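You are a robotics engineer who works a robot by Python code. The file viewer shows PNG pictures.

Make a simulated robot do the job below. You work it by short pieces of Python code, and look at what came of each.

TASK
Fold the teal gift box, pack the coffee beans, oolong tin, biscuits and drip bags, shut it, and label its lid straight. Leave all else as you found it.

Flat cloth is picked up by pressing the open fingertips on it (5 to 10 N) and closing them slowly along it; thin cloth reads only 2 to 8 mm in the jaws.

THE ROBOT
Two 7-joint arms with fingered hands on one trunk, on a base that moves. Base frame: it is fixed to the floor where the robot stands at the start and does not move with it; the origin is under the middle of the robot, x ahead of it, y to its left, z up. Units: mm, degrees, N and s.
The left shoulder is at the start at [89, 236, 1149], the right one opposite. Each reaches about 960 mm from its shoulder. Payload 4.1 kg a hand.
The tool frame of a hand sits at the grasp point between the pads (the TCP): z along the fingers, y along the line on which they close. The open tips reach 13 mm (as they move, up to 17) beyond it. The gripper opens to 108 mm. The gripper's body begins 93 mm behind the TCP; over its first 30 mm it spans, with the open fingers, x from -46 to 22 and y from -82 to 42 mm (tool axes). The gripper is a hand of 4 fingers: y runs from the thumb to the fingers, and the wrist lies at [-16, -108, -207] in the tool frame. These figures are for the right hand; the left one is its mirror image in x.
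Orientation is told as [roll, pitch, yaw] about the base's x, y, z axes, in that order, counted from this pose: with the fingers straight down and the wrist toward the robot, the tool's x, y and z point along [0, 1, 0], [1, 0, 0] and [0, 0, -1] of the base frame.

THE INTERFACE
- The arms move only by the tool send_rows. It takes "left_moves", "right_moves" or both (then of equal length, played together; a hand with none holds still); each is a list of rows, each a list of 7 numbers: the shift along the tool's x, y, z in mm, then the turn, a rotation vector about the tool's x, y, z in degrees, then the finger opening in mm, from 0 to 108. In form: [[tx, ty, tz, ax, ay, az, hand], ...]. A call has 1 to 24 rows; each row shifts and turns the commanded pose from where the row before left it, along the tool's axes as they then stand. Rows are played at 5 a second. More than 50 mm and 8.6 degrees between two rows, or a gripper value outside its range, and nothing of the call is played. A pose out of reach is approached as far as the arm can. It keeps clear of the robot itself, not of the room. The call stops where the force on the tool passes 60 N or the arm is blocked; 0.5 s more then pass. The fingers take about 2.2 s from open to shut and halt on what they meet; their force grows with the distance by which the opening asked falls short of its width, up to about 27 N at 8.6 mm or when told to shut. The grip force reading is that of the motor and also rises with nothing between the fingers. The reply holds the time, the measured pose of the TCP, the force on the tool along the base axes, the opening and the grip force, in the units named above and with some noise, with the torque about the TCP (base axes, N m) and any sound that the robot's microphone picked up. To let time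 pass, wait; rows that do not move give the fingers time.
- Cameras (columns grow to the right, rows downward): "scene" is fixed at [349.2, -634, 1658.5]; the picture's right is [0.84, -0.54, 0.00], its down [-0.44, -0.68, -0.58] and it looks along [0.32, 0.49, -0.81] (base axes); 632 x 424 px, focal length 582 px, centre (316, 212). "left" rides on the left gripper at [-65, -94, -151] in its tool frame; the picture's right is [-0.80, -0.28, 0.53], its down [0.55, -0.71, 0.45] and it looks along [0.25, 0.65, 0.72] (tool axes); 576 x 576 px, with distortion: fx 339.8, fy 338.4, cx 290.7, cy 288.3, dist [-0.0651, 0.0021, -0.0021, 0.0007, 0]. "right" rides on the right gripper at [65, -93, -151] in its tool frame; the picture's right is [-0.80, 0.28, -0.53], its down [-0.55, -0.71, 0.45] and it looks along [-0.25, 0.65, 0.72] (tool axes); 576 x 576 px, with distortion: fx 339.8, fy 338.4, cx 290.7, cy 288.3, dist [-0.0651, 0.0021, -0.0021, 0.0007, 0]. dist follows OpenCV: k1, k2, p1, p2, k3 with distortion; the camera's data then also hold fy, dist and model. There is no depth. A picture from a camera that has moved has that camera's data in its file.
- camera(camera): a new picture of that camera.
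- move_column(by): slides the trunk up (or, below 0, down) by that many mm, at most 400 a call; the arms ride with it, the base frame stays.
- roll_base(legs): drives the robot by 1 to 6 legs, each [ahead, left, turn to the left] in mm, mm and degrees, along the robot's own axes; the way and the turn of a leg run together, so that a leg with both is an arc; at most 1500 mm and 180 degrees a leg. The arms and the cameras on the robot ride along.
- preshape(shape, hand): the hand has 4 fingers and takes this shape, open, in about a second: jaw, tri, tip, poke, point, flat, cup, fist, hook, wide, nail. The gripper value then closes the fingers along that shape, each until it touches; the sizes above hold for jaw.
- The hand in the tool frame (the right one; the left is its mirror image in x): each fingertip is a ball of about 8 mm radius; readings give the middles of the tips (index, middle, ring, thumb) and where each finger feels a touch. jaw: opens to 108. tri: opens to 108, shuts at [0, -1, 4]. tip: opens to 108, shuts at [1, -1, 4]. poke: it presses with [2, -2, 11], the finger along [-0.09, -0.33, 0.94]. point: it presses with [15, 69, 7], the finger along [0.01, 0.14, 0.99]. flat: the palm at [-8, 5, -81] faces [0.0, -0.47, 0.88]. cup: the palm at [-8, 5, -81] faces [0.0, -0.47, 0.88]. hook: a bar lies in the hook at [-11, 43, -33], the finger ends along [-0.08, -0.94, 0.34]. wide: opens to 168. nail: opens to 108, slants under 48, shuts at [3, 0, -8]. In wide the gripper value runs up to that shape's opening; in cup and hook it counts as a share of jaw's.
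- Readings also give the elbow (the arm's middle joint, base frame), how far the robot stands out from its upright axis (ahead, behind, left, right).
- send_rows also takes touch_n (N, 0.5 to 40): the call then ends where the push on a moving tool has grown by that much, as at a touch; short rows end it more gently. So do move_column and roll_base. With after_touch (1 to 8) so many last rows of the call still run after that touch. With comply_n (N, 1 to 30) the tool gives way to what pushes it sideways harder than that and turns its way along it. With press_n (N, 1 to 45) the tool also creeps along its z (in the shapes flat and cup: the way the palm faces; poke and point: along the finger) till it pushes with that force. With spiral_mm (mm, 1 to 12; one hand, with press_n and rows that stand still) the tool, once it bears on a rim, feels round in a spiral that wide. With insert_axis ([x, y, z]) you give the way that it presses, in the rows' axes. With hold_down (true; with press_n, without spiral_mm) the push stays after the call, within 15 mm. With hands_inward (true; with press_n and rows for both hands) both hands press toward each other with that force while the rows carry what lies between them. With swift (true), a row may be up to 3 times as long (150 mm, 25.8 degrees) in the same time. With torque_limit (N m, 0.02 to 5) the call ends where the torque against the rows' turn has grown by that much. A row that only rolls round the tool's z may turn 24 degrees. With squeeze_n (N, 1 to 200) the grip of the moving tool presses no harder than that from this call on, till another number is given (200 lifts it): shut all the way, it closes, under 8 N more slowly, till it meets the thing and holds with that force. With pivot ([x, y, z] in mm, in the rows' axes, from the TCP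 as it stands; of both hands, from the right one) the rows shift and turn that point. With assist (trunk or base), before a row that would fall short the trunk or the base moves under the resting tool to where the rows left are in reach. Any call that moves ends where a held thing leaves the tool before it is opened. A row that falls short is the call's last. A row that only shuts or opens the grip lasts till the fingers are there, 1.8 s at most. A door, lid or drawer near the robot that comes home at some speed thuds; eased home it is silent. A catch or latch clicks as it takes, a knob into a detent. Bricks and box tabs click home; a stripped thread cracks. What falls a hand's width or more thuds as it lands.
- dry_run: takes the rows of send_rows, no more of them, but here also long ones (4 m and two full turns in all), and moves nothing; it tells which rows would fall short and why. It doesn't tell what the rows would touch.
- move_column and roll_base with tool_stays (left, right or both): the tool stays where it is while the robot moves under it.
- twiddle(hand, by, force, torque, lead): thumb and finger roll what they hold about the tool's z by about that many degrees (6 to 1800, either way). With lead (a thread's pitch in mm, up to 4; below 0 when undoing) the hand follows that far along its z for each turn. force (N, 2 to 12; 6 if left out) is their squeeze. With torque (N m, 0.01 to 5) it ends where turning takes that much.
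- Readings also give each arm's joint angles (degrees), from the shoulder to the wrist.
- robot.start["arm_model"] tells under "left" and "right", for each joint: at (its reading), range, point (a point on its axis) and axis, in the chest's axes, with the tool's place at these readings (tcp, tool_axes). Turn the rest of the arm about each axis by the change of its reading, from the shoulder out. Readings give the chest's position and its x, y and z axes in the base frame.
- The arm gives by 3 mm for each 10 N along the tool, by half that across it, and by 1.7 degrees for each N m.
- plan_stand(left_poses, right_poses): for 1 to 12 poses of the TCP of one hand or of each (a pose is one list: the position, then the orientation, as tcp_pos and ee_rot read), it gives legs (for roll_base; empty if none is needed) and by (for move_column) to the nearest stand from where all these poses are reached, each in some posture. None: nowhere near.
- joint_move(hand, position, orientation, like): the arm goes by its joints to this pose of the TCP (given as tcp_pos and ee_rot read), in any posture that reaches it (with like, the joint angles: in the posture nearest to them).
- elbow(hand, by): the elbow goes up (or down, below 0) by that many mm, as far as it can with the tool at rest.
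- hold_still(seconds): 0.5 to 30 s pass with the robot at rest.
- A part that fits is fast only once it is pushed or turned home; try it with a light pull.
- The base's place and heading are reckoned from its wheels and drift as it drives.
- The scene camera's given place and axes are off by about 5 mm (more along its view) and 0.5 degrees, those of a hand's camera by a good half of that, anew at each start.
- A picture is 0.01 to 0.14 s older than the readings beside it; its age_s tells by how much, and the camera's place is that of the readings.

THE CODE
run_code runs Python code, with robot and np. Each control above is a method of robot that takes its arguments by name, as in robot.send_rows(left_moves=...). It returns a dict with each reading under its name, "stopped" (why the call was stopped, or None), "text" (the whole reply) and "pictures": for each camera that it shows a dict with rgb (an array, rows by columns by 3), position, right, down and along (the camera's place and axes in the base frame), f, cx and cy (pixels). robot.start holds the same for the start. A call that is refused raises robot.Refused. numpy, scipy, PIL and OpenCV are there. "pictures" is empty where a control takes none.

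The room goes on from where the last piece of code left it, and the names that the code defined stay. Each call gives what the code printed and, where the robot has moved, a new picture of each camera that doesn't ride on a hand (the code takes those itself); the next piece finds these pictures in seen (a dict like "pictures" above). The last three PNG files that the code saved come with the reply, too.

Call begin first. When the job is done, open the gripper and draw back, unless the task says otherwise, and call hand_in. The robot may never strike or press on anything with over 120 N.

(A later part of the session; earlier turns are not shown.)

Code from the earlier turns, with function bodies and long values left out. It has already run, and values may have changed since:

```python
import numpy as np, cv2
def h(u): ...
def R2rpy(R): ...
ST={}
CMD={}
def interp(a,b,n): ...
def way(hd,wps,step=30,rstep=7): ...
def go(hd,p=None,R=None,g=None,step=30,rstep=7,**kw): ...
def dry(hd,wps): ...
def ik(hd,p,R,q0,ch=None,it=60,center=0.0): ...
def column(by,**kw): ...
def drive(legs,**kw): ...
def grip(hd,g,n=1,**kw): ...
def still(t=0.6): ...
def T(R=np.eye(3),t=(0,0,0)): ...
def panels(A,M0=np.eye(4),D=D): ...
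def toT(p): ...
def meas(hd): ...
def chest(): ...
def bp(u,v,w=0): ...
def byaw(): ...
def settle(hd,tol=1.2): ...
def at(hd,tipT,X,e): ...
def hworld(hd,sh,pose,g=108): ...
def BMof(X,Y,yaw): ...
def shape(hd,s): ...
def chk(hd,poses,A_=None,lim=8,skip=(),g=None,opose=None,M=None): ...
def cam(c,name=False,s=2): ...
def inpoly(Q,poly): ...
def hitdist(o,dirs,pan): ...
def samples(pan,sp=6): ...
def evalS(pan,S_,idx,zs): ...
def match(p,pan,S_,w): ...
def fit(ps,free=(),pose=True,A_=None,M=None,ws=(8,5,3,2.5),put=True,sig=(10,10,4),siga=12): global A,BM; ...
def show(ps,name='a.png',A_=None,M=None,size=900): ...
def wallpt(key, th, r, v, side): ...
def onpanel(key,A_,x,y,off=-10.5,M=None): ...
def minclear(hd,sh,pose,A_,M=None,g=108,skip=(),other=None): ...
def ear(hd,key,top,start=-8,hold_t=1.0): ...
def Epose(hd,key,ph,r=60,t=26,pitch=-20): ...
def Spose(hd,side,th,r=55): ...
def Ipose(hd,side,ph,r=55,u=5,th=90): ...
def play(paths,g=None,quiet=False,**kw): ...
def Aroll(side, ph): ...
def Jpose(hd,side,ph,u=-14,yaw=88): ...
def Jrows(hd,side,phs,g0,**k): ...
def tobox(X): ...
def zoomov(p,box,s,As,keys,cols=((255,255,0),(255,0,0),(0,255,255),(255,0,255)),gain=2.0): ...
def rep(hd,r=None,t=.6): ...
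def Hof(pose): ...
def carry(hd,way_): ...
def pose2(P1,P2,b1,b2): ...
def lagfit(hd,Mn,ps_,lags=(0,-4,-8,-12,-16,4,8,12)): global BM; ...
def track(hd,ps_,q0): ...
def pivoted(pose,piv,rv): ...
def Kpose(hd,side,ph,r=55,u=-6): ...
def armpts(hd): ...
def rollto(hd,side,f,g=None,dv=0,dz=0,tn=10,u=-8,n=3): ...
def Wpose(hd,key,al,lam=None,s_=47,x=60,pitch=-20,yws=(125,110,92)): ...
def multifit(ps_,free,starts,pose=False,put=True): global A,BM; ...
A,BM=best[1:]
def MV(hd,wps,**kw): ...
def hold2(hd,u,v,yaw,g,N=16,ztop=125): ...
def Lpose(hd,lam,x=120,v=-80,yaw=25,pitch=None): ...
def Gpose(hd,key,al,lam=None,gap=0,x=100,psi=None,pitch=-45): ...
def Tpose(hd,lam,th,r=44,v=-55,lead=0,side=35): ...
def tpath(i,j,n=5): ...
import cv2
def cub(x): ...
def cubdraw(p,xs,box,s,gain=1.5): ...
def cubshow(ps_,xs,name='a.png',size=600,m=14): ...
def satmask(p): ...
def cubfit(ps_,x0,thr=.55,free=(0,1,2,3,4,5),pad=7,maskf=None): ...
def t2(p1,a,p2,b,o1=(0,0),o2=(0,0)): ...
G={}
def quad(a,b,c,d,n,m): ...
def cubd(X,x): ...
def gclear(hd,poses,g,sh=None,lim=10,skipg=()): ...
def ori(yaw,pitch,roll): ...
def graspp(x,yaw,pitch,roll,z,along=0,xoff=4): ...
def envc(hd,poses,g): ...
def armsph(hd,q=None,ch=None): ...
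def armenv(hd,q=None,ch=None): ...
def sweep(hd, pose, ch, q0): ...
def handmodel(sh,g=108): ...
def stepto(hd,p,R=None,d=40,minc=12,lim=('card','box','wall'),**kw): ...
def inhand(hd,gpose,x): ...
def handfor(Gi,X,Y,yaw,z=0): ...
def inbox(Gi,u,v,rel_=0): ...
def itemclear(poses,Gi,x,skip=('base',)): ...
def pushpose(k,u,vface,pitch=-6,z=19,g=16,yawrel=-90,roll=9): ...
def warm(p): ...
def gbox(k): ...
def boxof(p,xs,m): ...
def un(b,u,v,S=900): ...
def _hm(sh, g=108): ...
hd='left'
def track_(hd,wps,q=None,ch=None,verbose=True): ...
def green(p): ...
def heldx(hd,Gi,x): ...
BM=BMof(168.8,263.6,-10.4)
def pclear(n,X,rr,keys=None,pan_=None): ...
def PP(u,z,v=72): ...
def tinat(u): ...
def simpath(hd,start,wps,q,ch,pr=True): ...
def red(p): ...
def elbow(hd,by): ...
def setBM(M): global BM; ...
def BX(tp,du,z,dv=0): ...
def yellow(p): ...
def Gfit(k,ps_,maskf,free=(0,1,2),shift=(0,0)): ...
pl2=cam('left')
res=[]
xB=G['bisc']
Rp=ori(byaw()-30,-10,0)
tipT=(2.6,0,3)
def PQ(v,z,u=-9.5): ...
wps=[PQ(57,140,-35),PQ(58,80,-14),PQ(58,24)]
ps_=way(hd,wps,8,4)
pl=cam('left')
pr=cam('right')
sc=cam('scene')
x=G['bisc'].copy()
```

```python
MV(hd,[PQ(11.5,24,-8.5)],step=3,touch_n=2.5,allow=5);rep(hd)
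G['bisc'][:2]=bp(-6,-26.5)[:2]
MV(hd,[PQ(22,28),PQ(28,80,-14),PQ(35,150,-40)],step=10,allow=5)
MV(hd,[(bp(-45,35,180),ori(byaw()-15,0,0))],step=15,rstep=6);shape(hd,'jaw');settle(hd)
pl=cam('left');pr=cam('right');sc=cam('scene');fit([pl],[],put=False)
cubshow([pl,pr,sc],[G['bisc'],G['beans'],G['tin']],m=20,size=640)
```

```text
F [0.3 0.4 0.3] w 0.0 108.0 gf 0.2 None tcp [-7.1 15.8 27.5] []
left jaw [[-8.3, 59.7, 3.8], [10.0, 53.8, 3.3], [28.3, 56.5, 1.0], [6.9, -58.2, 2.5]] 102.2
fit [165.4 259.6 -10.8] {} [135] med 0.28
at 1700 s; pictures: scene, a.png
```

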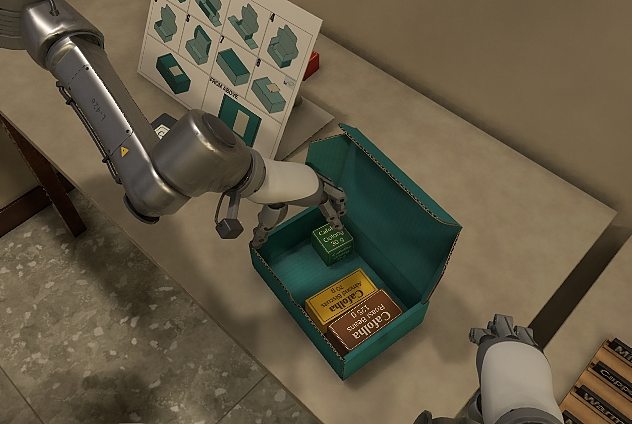

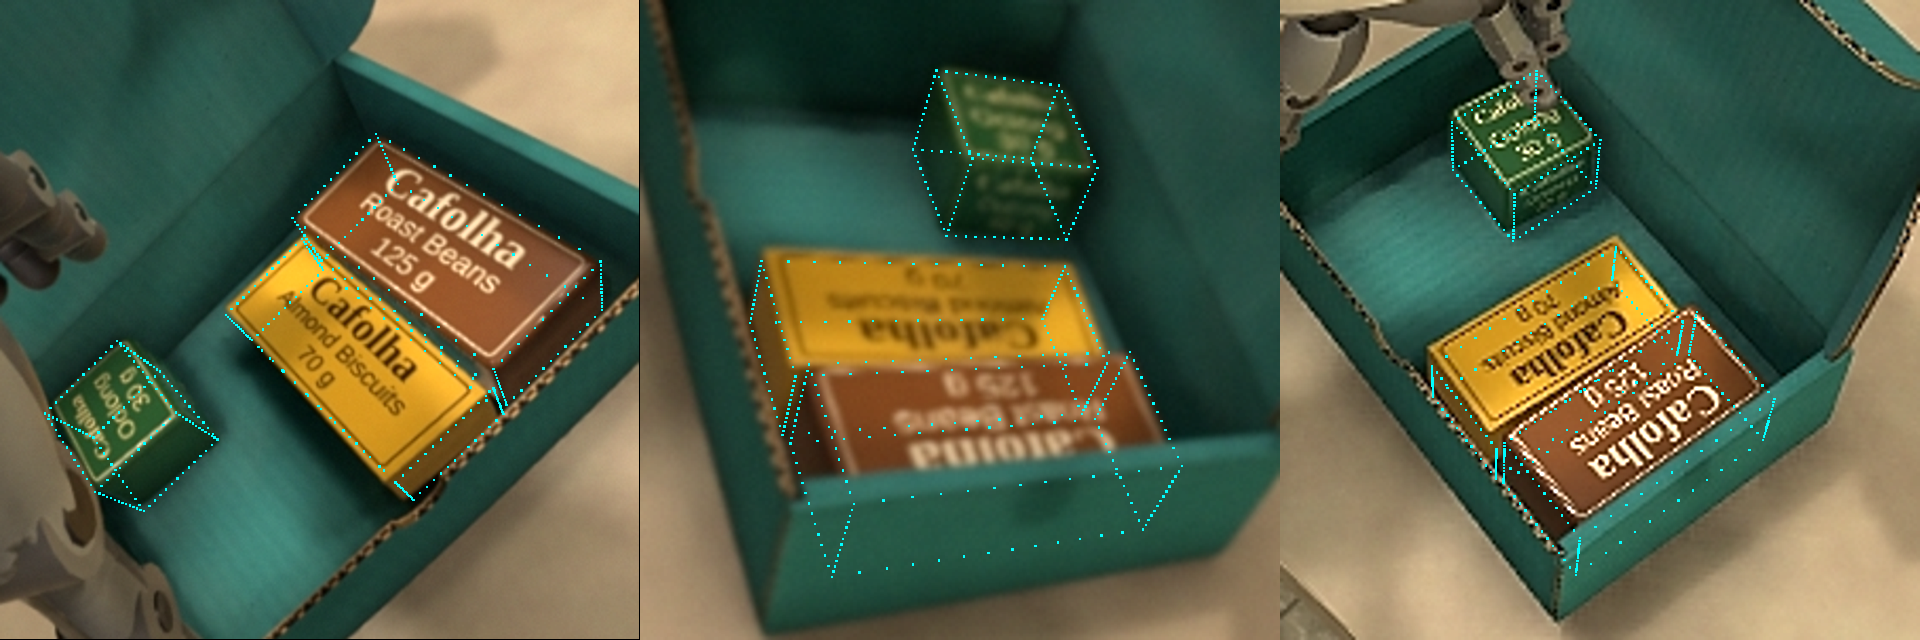

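```python
G['bisc'][:2]=bp(-5,-24.5)[:2];G['bisc'][2]=byaw()-.5
xd=G['drip'].copy()
for chY in(520,450):
  ch=(np.array([-58,chY,641.]),np.eye(3))
  for pitch,roll,along in((0,-9,0),(0,-5,0),(0,-12,0),(6,-9,0)):
    gp=graspp(xd,xd[2]-180,pitch,roll,22);ps_=[(gp[0]+[0,0,z],gp[1]) for z in range(0,330,30)]
    sw=sweep(hd,gp,ch,np.array([47,43,-76,56,123,-39,-88.]));sw=[(armenv(hd,q,ch)['card'],round(z),round(q[5])) for z,q in sw[::3] if q[5]<0]
    print(chY,pitch,roll,envc(hd,ps_,98),sw)
xs=np.array([125,500,byaw(),*xd[3:6]])
for pitch,roll in((0,9),(6,9),(6,5),(10,5),(10,9)):
    gp=graspp(xs,xs[2]-90,pitch,roll,25);Gi=inhand(hd,gp,xs);tp=inbox(Gi,-23,54)
    pp_=[BX(tp,du,z) for du,z in((0,0),(0,20),(0,50),(-3,80),(-15,105))]
    print(pitch,roll,{k:v_[:2] for k,v_ in chk(hd,pp_,g=62,lim=25).items() if k not in('base','table')},gclear(hd,pp_,62,lim=15,skipg=('drip',)),itemclear(pp_,Gi,xs))
```

```text
520 0 -9 {'table': (12.0, 'mtip'), 'wall': (32.0, 'wrist'), 'card': (32.0, 'cam')} [(-25, 337, -87), (-24, 338, -84), (-25, 340, -90), (-22, 346, -91), (-18, 350, -77), (-14, 357, -92), (-8, 366, -92), (-6, 372, -69), (1, 380, -91), (8, 391, -90), (16, 401, -88), (16, 409, -58), (20, 417, -56), (25, 425, -54), (34, 440, -51), (44, 454, -48), (57, 472, -46), (68, 486, -44), (76, 495, -44)]
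520 0 -5 {'table': (12.0, 'mtip'), 'wall': (46.0, 'wrist'), 'card': (21.0, 'cam')} [(-32, 324, -86), (-32, 325, -83), (-29, 327, -89), (-24, 332, -91), (-26, 338, -75), (-22, 344, -92), (-16, 354, -92), (-15, 362, -66), (-6, 370, -91), (2, 382, -90), (11, 393, -89), (5, 402, -55), (10, 411, -53), (32, 422, -84), (29, 445, -45), (37, 460, -42), (50, 479, -39), (61, 494, -37), (70, 505, -37)]
520 0 -12 {'table': (12.0, 'mtip'), 'wall': (20.0, 'wrist'), 'card': (40.0, 'cam')} [(-20, 350, -87), (-19, 351, -84), (-17, 353, -90), (-15, 358, -80), (-13, 361, -78), (-8, 368, -91), (-3, 376, -72), (1, 382, -70), (7, 390, -90), (14, 399, -89), (22, 408, -87), (23, 416, -61), (28, 423, -59), (33, 430, -57), (38, 437, -56), (48, 450, -54), (60, 466, -51), (70, 478, -50)]
520 6 -9 {'table': (6.0, 'mtip'), 'wall': (31.0, 'wrist'), 'card': (31.0, 'cam')} [(-23, 334, -87), (-24, 335, -89), (-20, 338, -82), (-22, 342, -90), (-16, 348, -77), (-13, 353, -75), (-9, 362, -91), (-2, 372, -90), (-1, 379, -66), (8, 388, -88), (16, 399, -87), (24, 409, -85), (33, 420, -83), (27, 429, -53), (41, 454, -48), (50, 469, -45), (61, 487, -41), (71, 501, -40), (80, 510, -39)]
450 0 -9 {'table': (12.0, 'mtip'), 'wall': (32.0, 'wrist'), 'card': (32.0, 'cam')} [(-20, 349, -88), (-20, 350, -90), (-17, 353, -84), (-16, 356, -83), (-11, 362, -93), (-9, 368, -77), (-4, 374, -93), (2, 383, -92), (5, 392, -69), (9, 399, -67), (20, 406, -89), (28, 415, -88), (35, 422, -86), (42, 430, -84), (34, 441, -57), (43, 453, -55), (55, 469, -52), (65, 481, -51)]
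450 0 -5 {'table': (12.0, 'mtip'), 'wall': (46.0, 'wrist'), 'card': (21.0, 'cam')} [(-26, 333, -89), (-26, 334, -86), (-24, 337, -92), (-24, 342, -81), (-21, 346, -94), (-16, 354, -94), (-15, 361, -73), (-6, 368, -93), (1, 379, -93), (-1, 390, -64), (3, 397, -62), (21, 406, -89), (30, 416, -87), (38, 426, -85), (29, 445, -51), (38, 459, -48), (50, 477, -46), (60, 491, -44), (69, 500, -44)]
450 0 -12 {'table': (12.0, 'mtip'), 'wall': (20.0, 'wrist'), 'card': (40.0, 'cam')} [(-10, 365, -88), (-10, 366, -86), (-9, 368, -90), (-7, 372, -91), (-4, 376, -80), (0, 382, -91), (5, 390, -75), (8, 395, -73), (16, 403, -90), (23, 411, -88), (29, 419, -87), (36, 425, -85), (41, 431, -84), (46, 435, -82), (38, 437, -62), (46, 448, -60), (58, 462, -58), (66, 470, -58)]
450 6 -9 {'table': (6.0, 'mtip'), 'wall': (31.0, 'wrist'), 'card': (31.0, 'cam')} [(-21, 342, -89), (-19, 344, -87), (-19, 345, -85), (-17, 350, -92), (-13, 355, -80), (-9, 361, -92), (-4, 370, -92), (-2, 378, -72), (2, 384, -70), (13, 394, -89), (21, 404, -88), (30, 414, -86), (38, 423, -84), (27, 431, -58), (41, 454, -53), (50, 468, -50), (61, 485, -47), (71, 497, -45), (79, 506, -45)]
0 9 {'FL': (15.0, 't1'), 'L': (15.0, 't1'), 'Ls': (8.0, 't1'), 'Li': (6.0, 't1')} {'bisc': (-6, 'm2', 0)} {'tin': (7, 1)}
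6 9 {'FL': (20.0, 't1'), 'L': (21.0, 't2'), 'Ls': (14.0, 't1'), 'Li': (12.0, 't2')} {'bisc': (-9, 'm2', 0)} {'tin': (7, 1)}
6 5 {'FL': (20.0, 't1'), 'L': (21.0, 't2'), 'Ls': (14.0, 't1'), 'Li': (12.0, 't2')} {'bisc': (-9, 'm2', 0)} {'tin': (7, 1)}
10 5 {'FL': (22.0, 't2'), 'L': (22.0, 't2'), 'Ls': (16.0, 't2'), 'Li': (13.0, 't2')} {'bisc': (-9, 'm2', 0)} {'tin': (7, 1)}
10 9 {'FL': (22.0, 't2'), 'L': (22.0, 't2'), 'Ls': (16.0, 't2'), 'Li': (13.0, 't2')} {'bisc': (-9, 'm2', 0)} {'tin': (7, 1)}
at 1700 s; pictures: none, as the robot has not moved
```

```python
MV(hd,[(bp(-55,50,205),None)])
column(128)
stepto(hd,(95,520,375),ori(-30,0,0),d=60)
print(meas('right')[0],toT(ST['chest position']),armenv('right'))
drive([[385,68,0]],touch_n=8)
print(toT(ST['chest position']),meas('left')[0],meas('right')[0],armenv('left'),armenv('right'))
```

```text
t=1702.9 stop=
  left p=[121.2 322.9 331.9] r=[ -0.   -0.2 -25.4] F=[ 0.1 -0.5  0. ] w=106.8 gf=0.0 q=[ 76  28 -88 113  35 -72  88]
  right p=[ 82.4 -15.5 376. ] r=[  0.4 -10.1  30. ] F=[ 0.2 -0.1  0.7] w=103.6 gf=0.0 q=[  6  41  21 123  66 -88 -14]
[ 97. 521. 375.] {'card': 433, 'wall': 582, 'box': 365, 'cam': 660, 'disp': 414} elbow [-67. 919. 643.] [ 73.  61. -88. 136.  37. -61.  76.]
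[ 80.9 -14.9 376. ] [-442.1  431.5  636.2] {'card': 752, 'wall': 619, 'box': 360, 'cam': 274, 'disp': 746}
t=1716.5 stop=
  left p=[473.8 585.2 375.1] r=[  0.   -0.1 -30.4] F=[ 1.5 -0.6  0.4] w=106.8 gf=0.1 q=[ 73  61 -88 136  37 -61  76]
  right p=[458.6  48.5 377.1] r=[  0.2 -10.1  30.1] F=[ 0.2 -0.9  0.1] w=103.6 gf=0.0 q=[  6  41  22 123  66 -88 -13]
[340.4, -91.8, 11.8] [350.0, -94.1, 1414.9]
[-64.5 494.1 634.4] [473.8 585.2 375.1] [458.6  48.5 377.1] {'card': 225, 'wall': 204, 'box': 370, 'cam': 762, 'disp': 419} {'card': 558, 'wall': 242, 'box': 147, 'cam': 360, 'disp': 580}
at 1716 s; pictures: scene
```

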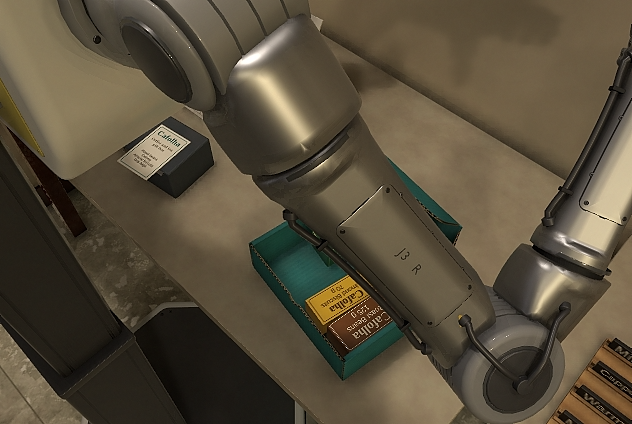

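```python
column(8)
gp=graspp(xd,xd[2]-180,0,-9,22)
stepto(hd,gp[0]+[0,-10,340],gp[1],d=50,minc=25)
stepto(hd,gp[0]+[0,-10,200],gp[1],d=40,minc=25);still(.5);v1=cam('left')
stepto(hd,gp[0]+[0,0,100],gp[1],d=35,minc=25);still(.5);v2=cam('left')
x2=cubfit([v1,v2],xd,maskf=red,free=(0,1,2));cubshow([v1,v2],[x2],m=30)
```

```text
t=1717.4 stop=
  left p=[474.8 584.7 383.1] r=[  0.    0.  -30.3] F=[ 0.2 -0.3 -0.6] w=106.8 gf=0.1 q=[ 74  61 -88 136  37 -61  76]
  right p=[458.8  47.2 384.7] r=[  0.2 -10.   30.1] F=[-0.4  0.4 -0.8] w=103.6 gf=0.1 q=[  7  41  22 123  66 -89 -13]
[531. 692. 366.] {'card': 243, 'wall': 48, 'box': 524, 'cam': 761, 'disp': 507} elbow [304. 993. 682.] [ 78.  65. -83. 100. 127. -53. -48.]
[529. 693. 226.] {'card': 130, 'wall': 49, 'box': 466, 'cam': 763, 'disp': 401} elbow [320. 969. 602.] [ 67.  56. -86.  90. 123. -46. -57.]
[531. 702. 125.] {'card': 90, 'wall': 44, 'box': 447, 'cam': 764, 'disp': 346} elbow [323. 939. 533.] [ 58.  47. -84.  76. 123. -46. -68.]
[530.9 701.7  94.   77.   55.   39.5] med 0.86
at 1732 s; pictures: scene, a.png
```

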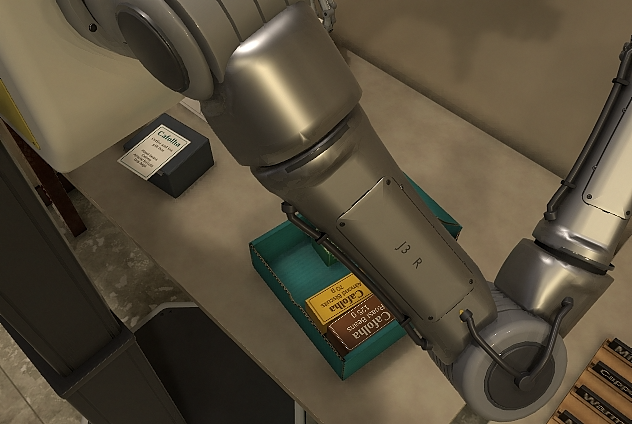

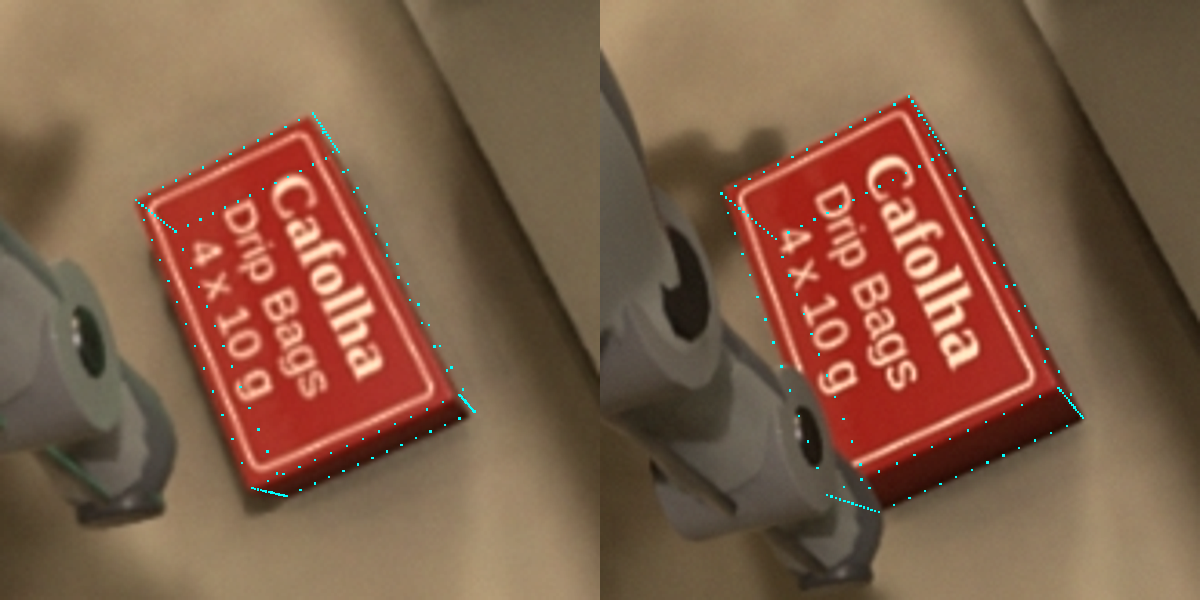

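```python
xd=x2.copy();G['drip']=xd.copy()
gp=graspp(xd,xd[2]-180,0,-9,22,xoff=6.5)
grip(hd,100)
elbow(hd,25)
stepto(hd,gp[0]+[0,0,50],gp[1],d=25,minc=25);settle(hd)
print(gclear(hd,[(gp[0]+[0,0,z],gp[1]) for z in(0,10,20,30)],100,lim=20))
stepto(hd,gp[0],gp[1],d=16,minc=20,touch_n=3,allow=3,step=6);settle(hd)
v4=cam('left')
grip(hd,0,n=2,squeeze_n=8);rep(hd)
Gi=inhand(hd,meas(hd),xd);v5=cam('left')
cubshow([v4,v5],[xd],m=40)
```

```text
left grip 100 -> 100.4 0.0 [[-8.9, 57.9, 3.7], [10.0, 57.7, 4.3], [26.6, 58.2, 0.1], [7.3, -56.4, 2.7]]
elbow [340. 928. 555.] {'card': 90, 'wall': 45, 'box': 449, 'cam': 763, 'disp': 346} [ 64.  47. -94.  74. 133. -43. -73.] None
[525. 701.  76.] {'card': 84, 'wall': 50, 'box': 435, 'cam': 764, 'disp': 317} elbow [333. 909. 517.] [ 59.  42. -92.  67. 132. -43. -77.]
{'drip': (5, 'i1', 0)}
[526. 700.  26.] {'card': 49, 'wall': 52, 'box': 431, 'cam': 765, 'disp': 297} elbow [330. 875. 471.] [ 54.  35. -88.  54. 132. -47. -84.]
left grip 0 -> 73.2 8.5 [[-9.1, 46.4, 4.8], [10.8, 45.8, 3.7], [27.5, 45.4, -0.9], [5.2, -42.4, 2.6]]
F [ 0.4  0.1 -0.1] w 74.5 0.0 gf 7.6 [[-8.5, 40.0, 3.8], [9.3, 40.5, 4.1], [28.2, 40.2, 0.4], [4.8, -37.8, 3.3]] tcp [272.5 498.3  26.8] []
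at 1744 s; pictures: scene, a.png
```

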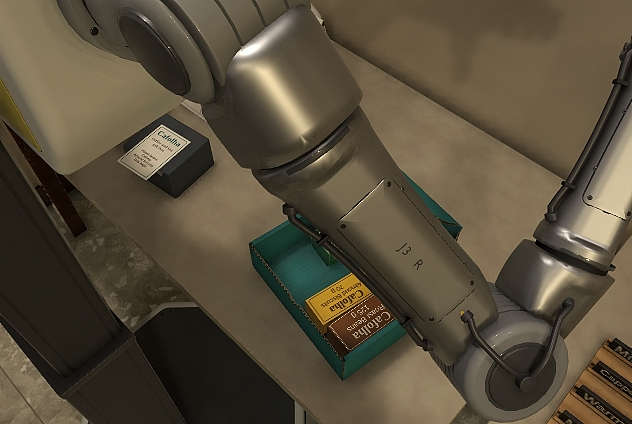

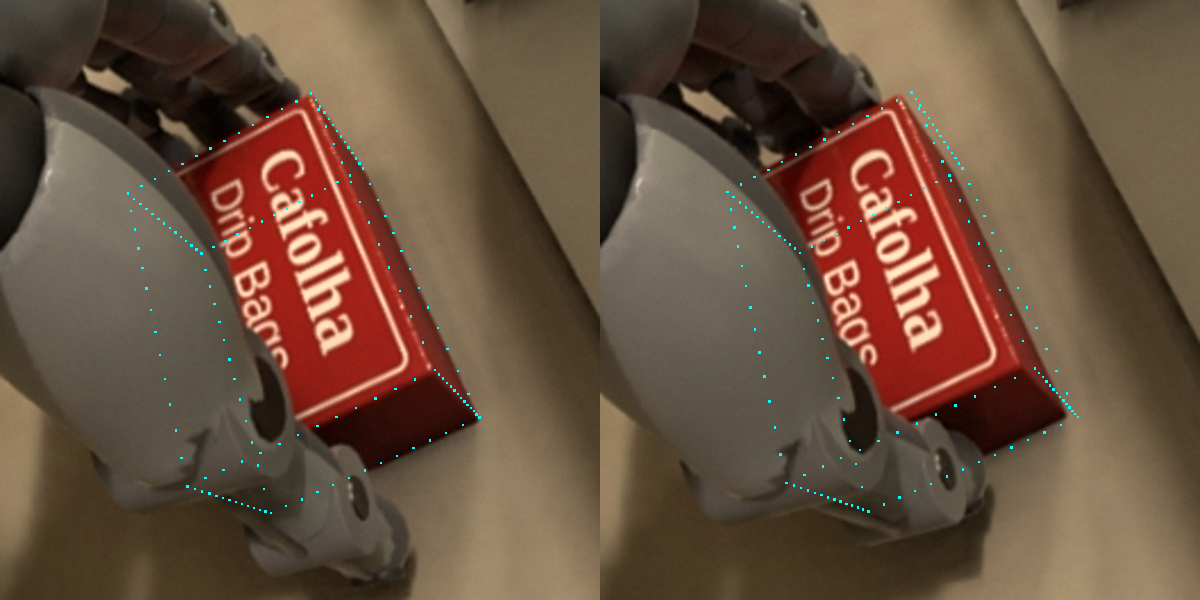

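```python
Gi=T(np.eye(3),[1.8,0,0])@Gi;del G['drip']
stepto(hd,gp[0]+[0,0,40],gp[1],d=20,minc=20,allow=0);rep(hd)
stepto(hd,gp[0]+[0,0,200],gp[1],d=40,minc=25)
stepto(hd,gp[0]+[0,0,345],gp[1],d=40,minc=25)
stepto(hd,(490,590,385),ori(-60,0,-9),d=50,minc=25);rep(hd)
drive([[-382,-66,0]],touch_n=8)
column(-130)
print(toT(ST['chest position']),meas(hd)[0],meas('right')[0])
Sx,Sy=115,500
wps=[handfor(Gi,Sx,Sy,105,120),handfor(Gi,Sx,Sy,105,6)];print(R2rpy(wps[-1][1]));ps_=way(hd,wps,10,4)
print(chk(hd,ps_,g=100,lim=40),itemclear(ps_,Gi,xd));track_(hd,wps);dry(hd,wps);
```

```text
[525. 702.  67.] {'card': 78, 'wall': 54, 'box': 435, 'cam': 763, 'disp': 312} elbow [333. 908. 507.] [ 58.  41. -92.  65. 133. -43. -78.]
F [ 0.3 -0.2 -0.6] w 74.3 0.0 gf 8.2 [[-9.1, 40.1, 4.1], [9.7, 40.8, 4.4], [27.9, 39.9, 0.8], [5.3, -38.1, 3.8]] tcp [272.8 497.4  67.1] []
[525. 701. 227.] {'card': 129, 'wall': 53, 'box': 472, 'cam': 761, 'disp': 401} elbow [329. 959. 643.] [ 75.  56. -99.  90. 135. -40. -64.]
[526. 701. 373.] {'card': 248, 'wall': 54, 'box': 533, 'cam': 760, 'disp': 510} elbow [307. 982. 731.] [ 88.  66. -97. 100. 137. -48. -54.]
[490. 591. 387.] {'card': 239, 'wall': 133, 'box': 433, 'cam': 751, 'disp': 484} elbow [329. 856. 867.] [ 119.   49. -137.  122.  123.    2.   -3.]
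F [ 0.2 -0.2 -0.6] w 74.4 0.0 gf 8.0 [[-8.6, 40.6, 4.4], [10.2, 39.9, 4.4], [28.7, 39.6, 1.1], [4.6, -38.2, 3.0]] tcp [259.  382.  386.8] []
t=1769.4 stop=
  left p=[111.7 531.1 388.1] r=[ -8.8   0.4 -59.6] F=[ 0.1  0.7 -0.2] w=74.0 gf=7.8 q=[ 119   49 -137  122  123    2   -3]
  right p=[ 82.2 -12.6 385.3] r=[  0.5 -10.   30.4] F=[-0.2 -0.7 -0.1] w=103.6 gf=0.0 q=[  6  41  22 123  66 -88 -13]
  > left_touch: [[-8.5, 39.7, 4.3], [9.6, 39.4, 3.2], [27.0, 40.4, 0.5], [4.9, -37.8, 2.7]]
[-5.6, -237.2, 12.6] [-5.2, -239.6, 1425.8]
t=1771.5 stop=
  left p=[111.1 530.3 257.6] r=[ -8.8   0.4 -59.6] F=[-0.1  0.3 -0.7] w=74.6 gf=7.6 q=[ 119   49 -137  121  123    3   -3]
  right p=[ 83.2 -11.2 255.3] r=[  0.5 -10.   30.4] F=[-0.9 -0.6  0. ] w=103.6 gf=0.0 q=[  6  41  21 123  66 -88 -13]
  > left_touch: [[-9.0, 40.4, 4.9], [9.1, 40.2, 4.1], [28.3, 40.6, 0.5], [5.1, -38.2, 2.6]]
[-442.6  431.9  517.3] [111.1 530.3 257.6] [ 83.2 -11.2 255.3]
[ -9.    0.  -74.6]
{'FL': (32.0, 'm2', 19), 'L': (30.0, 'm2', 19), 'Ls': (32.0, 'm2', 19), 'F': (36.0, 'itip', 18), 'Li': (39.0, 'm2', 19), 'table': (20.0, 'mtip', 23)} {}
[110. 520. 221.] 0.0 [ 111.   48. -133.  118.  118.    0.   -5.] 14 283 251 250
[108. 509. 184.] 0.001 [ 103.   47. -127.  114.  113.   -4.   -8.] 20 260 222 213
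[107. 499. 147.] 0.0 [  93.   47. -118.  110.  110.  -10.  -14.] 29 237 194 177
[107. 499. 109.] 0.0 [  90.   44. -119.  107.  109.   -8.  -14.] 28 219 183 140
[107. 499.  71.] 0.0 [  85.   42. -119.  103.  108.   -7.  -16.] 28 200 176 102
[107. 499.  33.] 0.0 [  80.   40. -117.   98.  107.   -8.  -18.] 30 182 164 65
every row is in reach
left fingertips at the last pose, as now bent (base frame): [[530.0, -96.0, 810.0], [546.0, -88.0, 808.0], [562.0, -79.0, 809.0], [500.0, -11.0, 809.0]]
at 1772 s; pictures: scene
```

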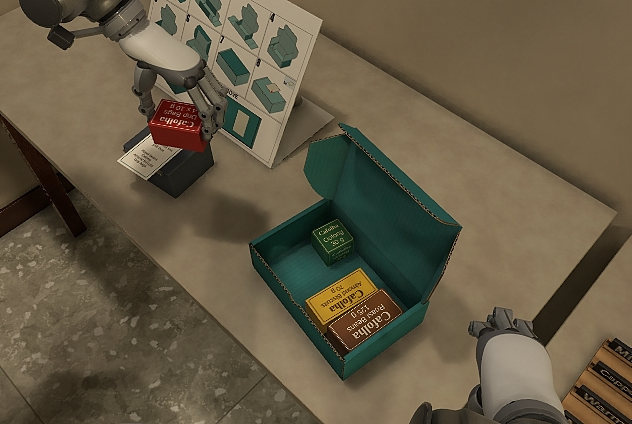

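```python
elbow(hd,-150)
Sx,Sy=120,505
wps=[handfor(Gi,Sx,Sy,105,120),handfor(Gi,Sx,Sy,105,8)]
for w in wps: stepto(hd,*w,d=40,minc=25,touch_n=4)
settle(hd)
r=go(hd,handfor(Gi,Sx,Sy,105,-5)[0],step=1.5,touch_n=2.5);rep(hd,r)
xh=heldx(hd,Gi,xd);print(xh)
```

```text
elbow [-47. 793. 740.] {'card': 310, 'wall': 512, 'box': 285, 'cam': 725, 'disp': 289} [ 119.   49. -137.  121.  123.    3.   -3.] None
[113. 506. 148.] {'card': 236, 'wall': 489, 'box': 199, 'cam': 736, 'disp': 179} elbow [ -9. 827. 593.] [  94.   48. -117.  110.  112.  -12.  -16.]
[111. 504.  33.] {'card': 181, 'wall': 489, 'box': 171, 'cam': 738, 'disp': 66} elbow [  1. 812. 496.] [  80.   41. -116.   99.  106.   -8.  -18.]
t=1789.1 stop=stopped in row 9 (left hand): the force on the tool changed by as much
  left p=[112.7 502.7  26.6] r=[ -8.9  -0.4 -74.9] F=[ 0.1  0.2 -0.3] w=73.2 gf=8.3 q=[  78   41 -114   98  106  -10  -20]
  > left_touch: [[-8.9, 39.9, 4.0], [9.8, 40.5, 4.3], [28.1, 40.3, -0.4], [4.8, -37.8, 3.0]]
F [ 0.2  0.2 -0.2] w 73.2 0.0 gf 8.2 [[-9.0, 39.3, 3.5], [10.9, 40.3, 4.1], [27.5, 40.0, 0.3], [4.5, -37.8, 2.5]] tcp [-96.2 226.7  26.6] []
[120.5 503.7 104.7  77.   55.   39.5  -0.5]
at 1790 s; pictures: scene
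```

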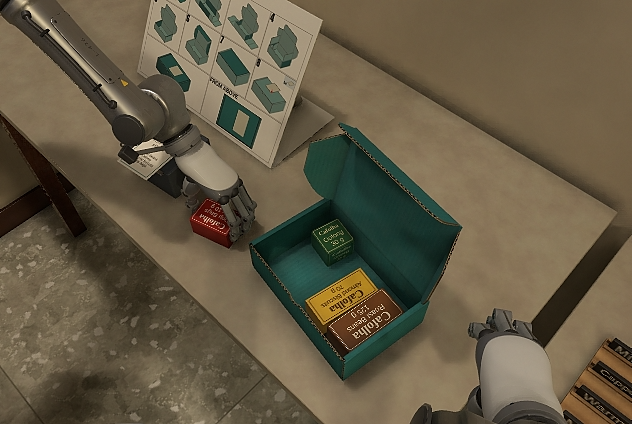

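```python
grip(hd,100,n=2)
G['drip']=np.array([*xh[:6]])
cur=CMD[hd]
MV(hd,[(cur[0]+[0,0,45],None)],step=10,touch_n=3)
stepto(hd,(115,500,135),ori(-60,0,0),d=40)
stepto(hd,(110,500,135),ori(14,0,5),d=40);settle(hd)
pl=cam('left');pr=cam('right');sc=cam('scene')
x2=cubfit([pl],G['drip'],maskf=red,free=(0,1,2));cubshow([pl,sc],[x2],m=30)
fit([pl],[],put=False);fit([pr],[],put=False);
```

```text
left grip 100 -> 100.5 0.1 [[-9.1, 58.1, 4.8], [9.3, 58.0, 3.6], [28.4, 57.9, 1.3], [6.9, -58.2, 1.8]]
[115. 500. 134.] {'card': 268, 'wall': 529, 'box': 206, 'cam': 656, 'disp': 173} elbow [  3. 649. 674.] [ 114.   24. -147.  115.  146.   26.  -21.]
NOT MOVED left left hand would fall short: row 1 (row 1: joint 3, 5 at its end (1 is at the shoulder); short by 1.0 mm and 8.0 degrees; another posture of the arm reaches the last pose; with assist the robot looks for a place from which the rows are in reach)
Traceback (most recent call last):
  File "code254", line 6, in <module>
    stepto(hd,(110,500,135),ori(14,0,5),d=40);settle(hd)
    ~~~~~~^^^^^^^^^^^^^^^^^^^^^^^^^^^^^^^^^^^
  File "code189", line 6, in stepto
    r=MV(hd,[w],**{'step':15,'rstep':4,**kw})
  File "code155", line 3, in MV
    if r is None or r['bad']: raise RuntimeError('move refused or stopped')
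                              ^^^^^^^^^^^^^^^^^^^^^^^^^^^^^^^^^^^^^^^^^^^^^
RuntimeError: move refused or stopped
at 1797 s; pictures: scene
```

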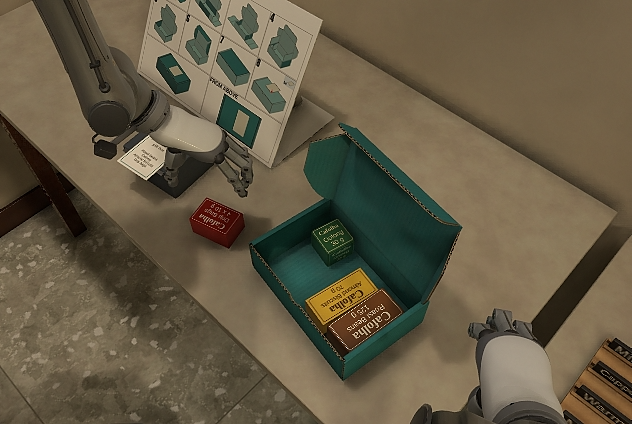

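```python
print(meas(hd)[0],R2rpy(meas(hd)[1]),ST[hd+'_joint angles'],toT(ST['left_elbow']))
ch=chest();q0=np.array(ST[hd+'_joint angles'])
sw=sweep(hd,CMD[hd],ch,q0);print([(round(z),*q.round().astype(int)[[2,4,5,6]].tolist()) for z,q in sw[::3]])
for yw,rl in((-75,-9),(-90,-9),(-100,0),(-75,5)):
    ps=(np.array([115,500,134.]),ori(yw,0,rl));q=q0
    for w in interp(CMD[hd],ps,10): q,e=ik(hd,*w,q,ch)
    sw=sweep(hd,ps,ch,q);print(yw,rl,q.round(),e.round(3),[(round(z),*q.round().astype(int)[[2,4,5,6]].tolist()) for z,q in sw[::5]])
```

```text
[114.2 500.6 135.1] [  0.7   0.4 -49.4] [115.4, 20.2, -146.9, 115.2, 162.2, 29.6, -23.5] [  2.  622.  678.4]
[(677, -147, 162, 29, -23)]
-75 -9 [  94.   45. -118.  106.  124.  -11.  -27.] 0.0 [(184, -5, 42, -110, -37), (192, -15, 53, -101, -28), (233, -29, 65, -85, -19), (300, -46, 74, -68, -13), (379, -64, 81, -52, -9), (456, -84, 88, -37, -7), (528, -103, 97, -22, -8), (579, -116, 115, -12, -20), (597, -120, 133, -10, -34), (610, -123, 155, -11, -53)]
-90 -9 [  83.   46. -102.  100.  125.  -32.  -44.] 0.0 [(200, -8, 53, -112, -44), (225, -22, 67, -98, -36), (280, -38, 79, -82, -31), (353, -55, 90, -65, -30), (430, -74, 101, -50, -31), (500, -92, 114, -38, -37), (545, -104, 128, -31, -46), (583, -115, 149, -27, -62)]
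-100 0 [  83.   48. -102.  104.  118.  -30.  -50.] 0.0 [(196, -11, 54, -111, -55), (228, -25, 68, -96, -46), (288, -41, 79, -79, -41), (364, -59, 88, -63, -39), (443, -77, 98, -47, -40), (514, -96, 111, -34, -46), (558, -107, 125, -27, -55), (593, -117, 146, -23, -71)]
-75 5 [ 111.   28. -144.  114.  137.   21.  -31.] 0.0 [(651, -133, 161, 10, -60), (662, -140, 143, 17, -39)]
at 1797 s; pictures: none, as the robot has not moved
```

```python
stepto(hd,(115,500,134),ori(-62,0,-9),d=40)
stepto(hd,(115,500,134),ori(-90,0,-12),d=40)
elbow(hd,-140)
```

```text
[116. 500. 134.] {'card': 243, 'wall': 503, 'box': 200, 'cam': 725, 'disp': 167} elbow [  9. 742. 643.] [ 105.   37. -135.  110.  137.    8.  -21.]
[115. 500. 135.] {'card': 200, 'wall': 443, 'box': 169, 'cam': 739, 'disp': 163} elbow [ -6. 830. 526.] [ 82.  46. -99.  97. 128. -36. -45.]
elbow [-54. 864. 391.] {'card': 199, 'wall': 441, 'box': 168, 'cam': 745, 'disp': 165} [ 57.  44. -64.  99.  99. -60. -31.] None
at 1803 s; pictures: scene
```

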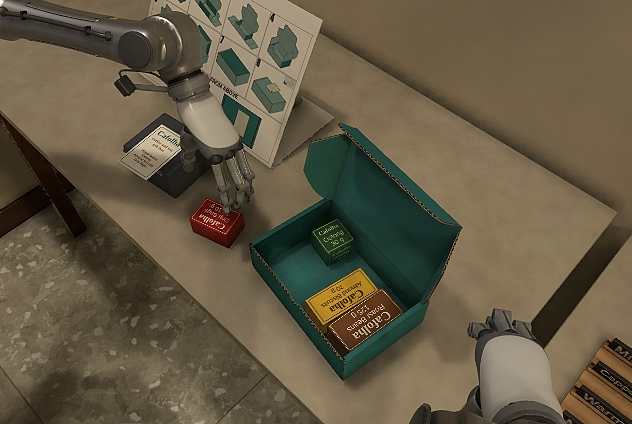

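```python
stepto(hd,(115,500,135),ori(14,0,5),d=40);settle(hd)
pl=cam('left');pr=cam('right');sc=cam('scene')
x2=cubfit([pl],G['drip'],maskf=red,free=(0,1,2));cubshow([pl,sc],[x2],m=30)
fit([pl],[],put=False);fit([pr],[],put=False);
```

```text
[116. 499. 136.] {'card': 315, 'wall': 577, 'box': 191, 'cam': 688, 'disp': 175} elbow [-92. 788. 268.] [  42.   27.  -66.  115.   12. -107.   88.]
[119.9 502.7 104.5  77.   55.   39.5] med 0.45
fit [167.9 264.2  -9.4] {} [38] med 0.38
fit [164.2 261.5 -10.6] {} [283] med 0.48
at 1815 s; pictures: scene, a.png
```

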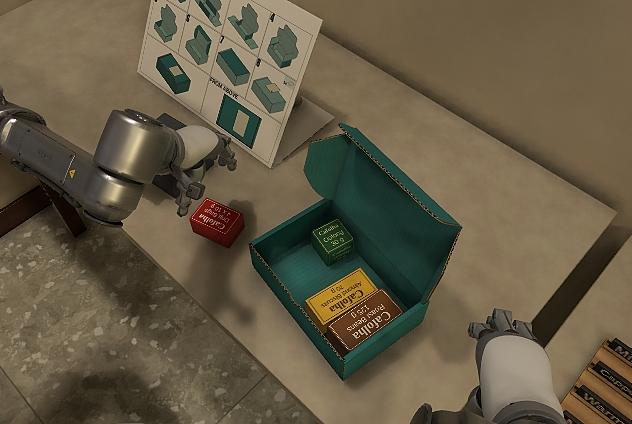

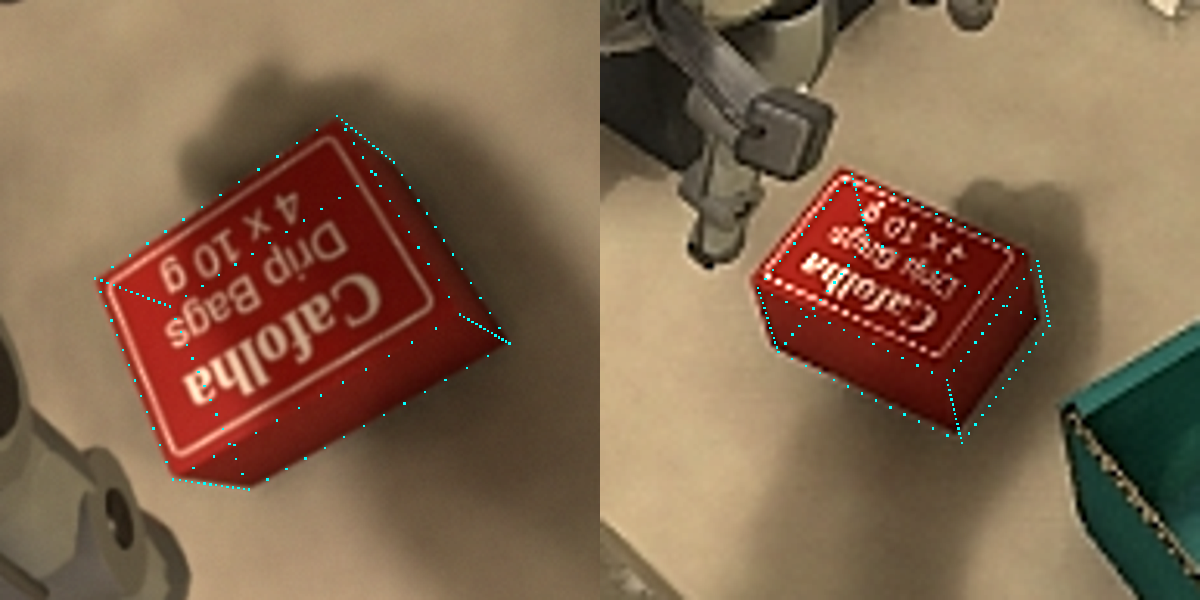

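```python
setBM(BMof(164.6,261.3,-10.6))
xd=x2.copy();xd[5]=42;G['drip']=xd.copy()
elbow(hd,90)
for pitch in (0,3,6):
  for v in (54,57,60):
    gp=graspp(xd,xd[2]-90,pitch,8,30,xoff=5);Gi=inhand(hd,gp,xd);tp=inbox(Gi,-23,v)
    pp_=[BX(tp,du,z) for du,z in((0,0),(0,20),(0,50),(-3,80),(-15,105))]
    print(pitch,v,R2rpy(tp[1]).round(),{k:v_[:2] for k,v_ in chk(hd,pp_,g=62,lim=20).items() if k not in('base','table')},gclear(hd,pp_,62,lim=15,skipg=('drip',)),gclear(hd,pp_,52,lim=15,skipg=('drip',)))
gp=graspp(xd,xd[2]-90,3,8,30,xoff=5)
grip(hd,80)
MV(hd,[(gp[0]+[0,0,55],gp[1])],step=15);settle(hd)
MV(hd,[gp],step=8,touch_n=3);settle(hd)
grip(hd,0,n=2,squeeze_n=8);rep(hd)
Gi=inhand(hd,meas(hd),xd);v5=cam('left');cubshow([v5],[xd],m=40)
```

```text
elbow [-45. 808. 351.] {'card': 317, 'wall': 580, 'box': 193, 'cam': 690, 'disp': 205} [  56.   35.  -82.  118.   24. -102.  106.] None
0 54 [   8.    0. -101.] {'FL': (15.0, 't1'), 'L': (16.0, 't1'), 'Ls': (8.0, 't1'), 'Li': (7.0, 't1')} {'bisc': (-2, 'm2', 0)} {'bisc': (0, 'm2', 0)}
0 57 [   8.    0. -101.] {'FL': (12.0, 't1'), 'L': (13.0, 't1'), 'Ls': (5.0, 't1'), 'Li': (4.0, 't1')} {'bisc': (0, 'm2', 0)} {'bisc': (2, 'm2', 0)}
0 60 [   8.    0. -101.] {'FL': (9.0, 't1'), 'L': (10.0, 't1'), 'Ls': (3.0, 't1'), 'Li': (1.0, 't1')} {'bisc': (2, 'm2', 0)} {'bisc': (5, 'm2', 0)}
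3 54 [   8.    3. -101.] {'FL': (18.0, 't1'), 'L': (18.0, 't1'), 'Ls': (12.0, 't1'), 'Li': (9.0, 't1')} {'bisc': (-4, 'm2', 0)} {'bisc': (-2, 'm2', 0)}
3 57 [   8.    3. -101.] {'FL': (15.0, 't1'), 'L': (15.0, 't1'), 'Ls': (9.0, 't1'), 'Li': (6.0, 't1')} {'bisc': (-3, 'm2', 0)} {'bisc': (0, 'm2', 0)}
3 60 [   8.    3. -101.] {'FL': (12.0, 't1'), 'L': (12.0, 't1'), 'Ls': (6.0, 't1'), 'Li': (3.0, 't1')} {'bisc': (0, 'm2', 0)} {'bisc': (3, 'm2', 0)}
6 54 [   8.    6. -101.] {'FL': (20.0, 't1'), 'Ls': (14.0, 't1'), 'Li': (12.0, 't2')} {'bisc': (-7, 'm2', 0)} {'bisc': (-4, 'm2', 0)}
6 57 [   8.    6. -101.] {'FL': (17.0, 't1'), 'L': (18.0, 't2'), 'Ls': (11.0, 't1'), 'Li': (9.0, 't2')} {'bisc': (-5, 'm2', 0)} {'bisc': (-1, 'm2', 0)}
6 60 [   8.    6. -101.] {'FL': (14.0, 't1'), 'L': (15.0, 't2'), 'Ls': (8.0, 't1'), 'Li': (6.0, 't2')} {'bisc': (-2, 'm2', 0)} {'bisc': (2, 'm2', 0)}
left grip 80 -> 76.3 0.1 [[-9.3, 47.1, 4.5], [9.8, 46.5, 4.6], [27.7, 47.5, -0.3], [3.6, -41.6, 3.5]]
left grip 0 -> 52.1 8.2 [[-8.1, 31.5, 5.1], [10.0, 32.3, 4.4], [28.5, 33.1, -0.1], [5.0, -36.9, 3.5]]
F [ 0.2  0.  -0.1] w 49.5 0.0 gf 8.3 [[-9.4, 25.9, 5.0], [9.7, 24.5, 3.6], [27.9, 25.3, 1.5], [2.5, -28.3, 3.5]] tcp [-85.2 224.3  31.7] []
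at 1827 s; pictures: scene, a.png
```

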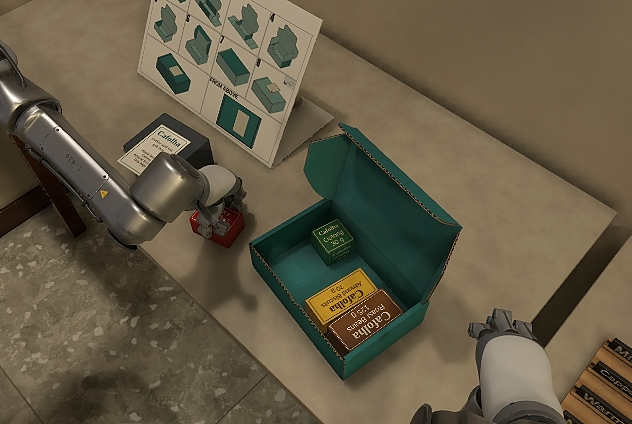

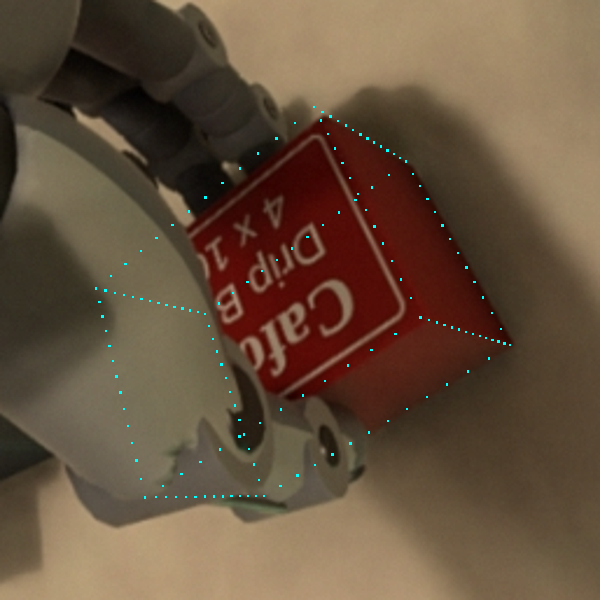

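```python
Gi=T(np.eye(3),[0,-1.5,0])@Gi;xd[4]=54;del G['drip']
MV(hd,[(CMD[hd][0]+[0,0,30],None)],step=10)
X=bp(-40,55)
wps=[handfor(Gi,115,495,100,120),handfor(Gi,100,420,40,130),handfor(Gi,X[0],X[1],byaw(),115)]
ps_=way(hd,wps,10,4);print(chk(hd,ps_,g=54,lim=25),itemclear(ps_,Gi,xd));o=track_(hd,wps,verbose=False);print([x[2][5] for x in o],min(x[3] for x in o),R2rpy(wps[-1][1]))
for w in wps: stepto(hd,*w,d=50,minc=25)
settle(hd);rep(hd)
pl=cam('left');sc=cam('scene');pr=cam('right')
fit([pl],[],put=False);fit([pr],[],put=False)
show([pl,pr],size=750)
cubshow([pl,pr],[heldx(hd,Gi,xd),G['tin'],G['bisc']],name='b.png',m=25,size=750)
```

```text
{} {}
[np.float64(-97.0), np.float64(-99.0), np.float64(-101.0), np.float64(-97.0), np.float64(-92.0), np.float64(-88.0), np.float64(-83.0), np.float64(-78.0), np.float64(-73.0), np.float64(-67.0), np.float64(-62.0), np.float64(-57.0), np.float64(-51.0), np.float64(-45.0), np.float64(-40.0), np.float64(-34.0), np.float64(-30.0), np.float64(-28.0)] 14 [   7.9    3.4 -100.5]
[119. 490. 151.] {'card': 314, 'wall': 563, 'box': 183, 'cam': 671, 'disp': 223} elbow [-34. 798. 368.] [  59.   34.  -79.  117.   31. -102.  100.]
[ 98. 414. 162.] {'card': 326, 'wall': 566, 'box': 189, 'cam': 687, 'disp': 245} elbow [-18. 817. 427.] [ 67.  39. -88. 120.  34. -62.  56.]
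[132. 322. 148.] {'card': 275, 'wall': 483, 'box': 85, 'cam': 674, 'disp': 275} elbow [ 27. 711. 512.] [ 86.  28. -99.  98.  87. -29. -16.]
F [ 0.2  0.  -0.9] w 49.7 0.0 gf 7.6 [[-8.8, 25.0, 5.0], [9.1, 25.4, 4.5], [27.9, 25.1, 0.2], [2.8, -28.9, 2.4]] tcp [-45.9  53.5 144.3] []
fit [163.6 259.  -10.7] {} [132] med 0.24
fit [164.5 261.5 -10.6] {} [264] med 0.5
at 1847 s; pictures: scene, a.png, b.png
```

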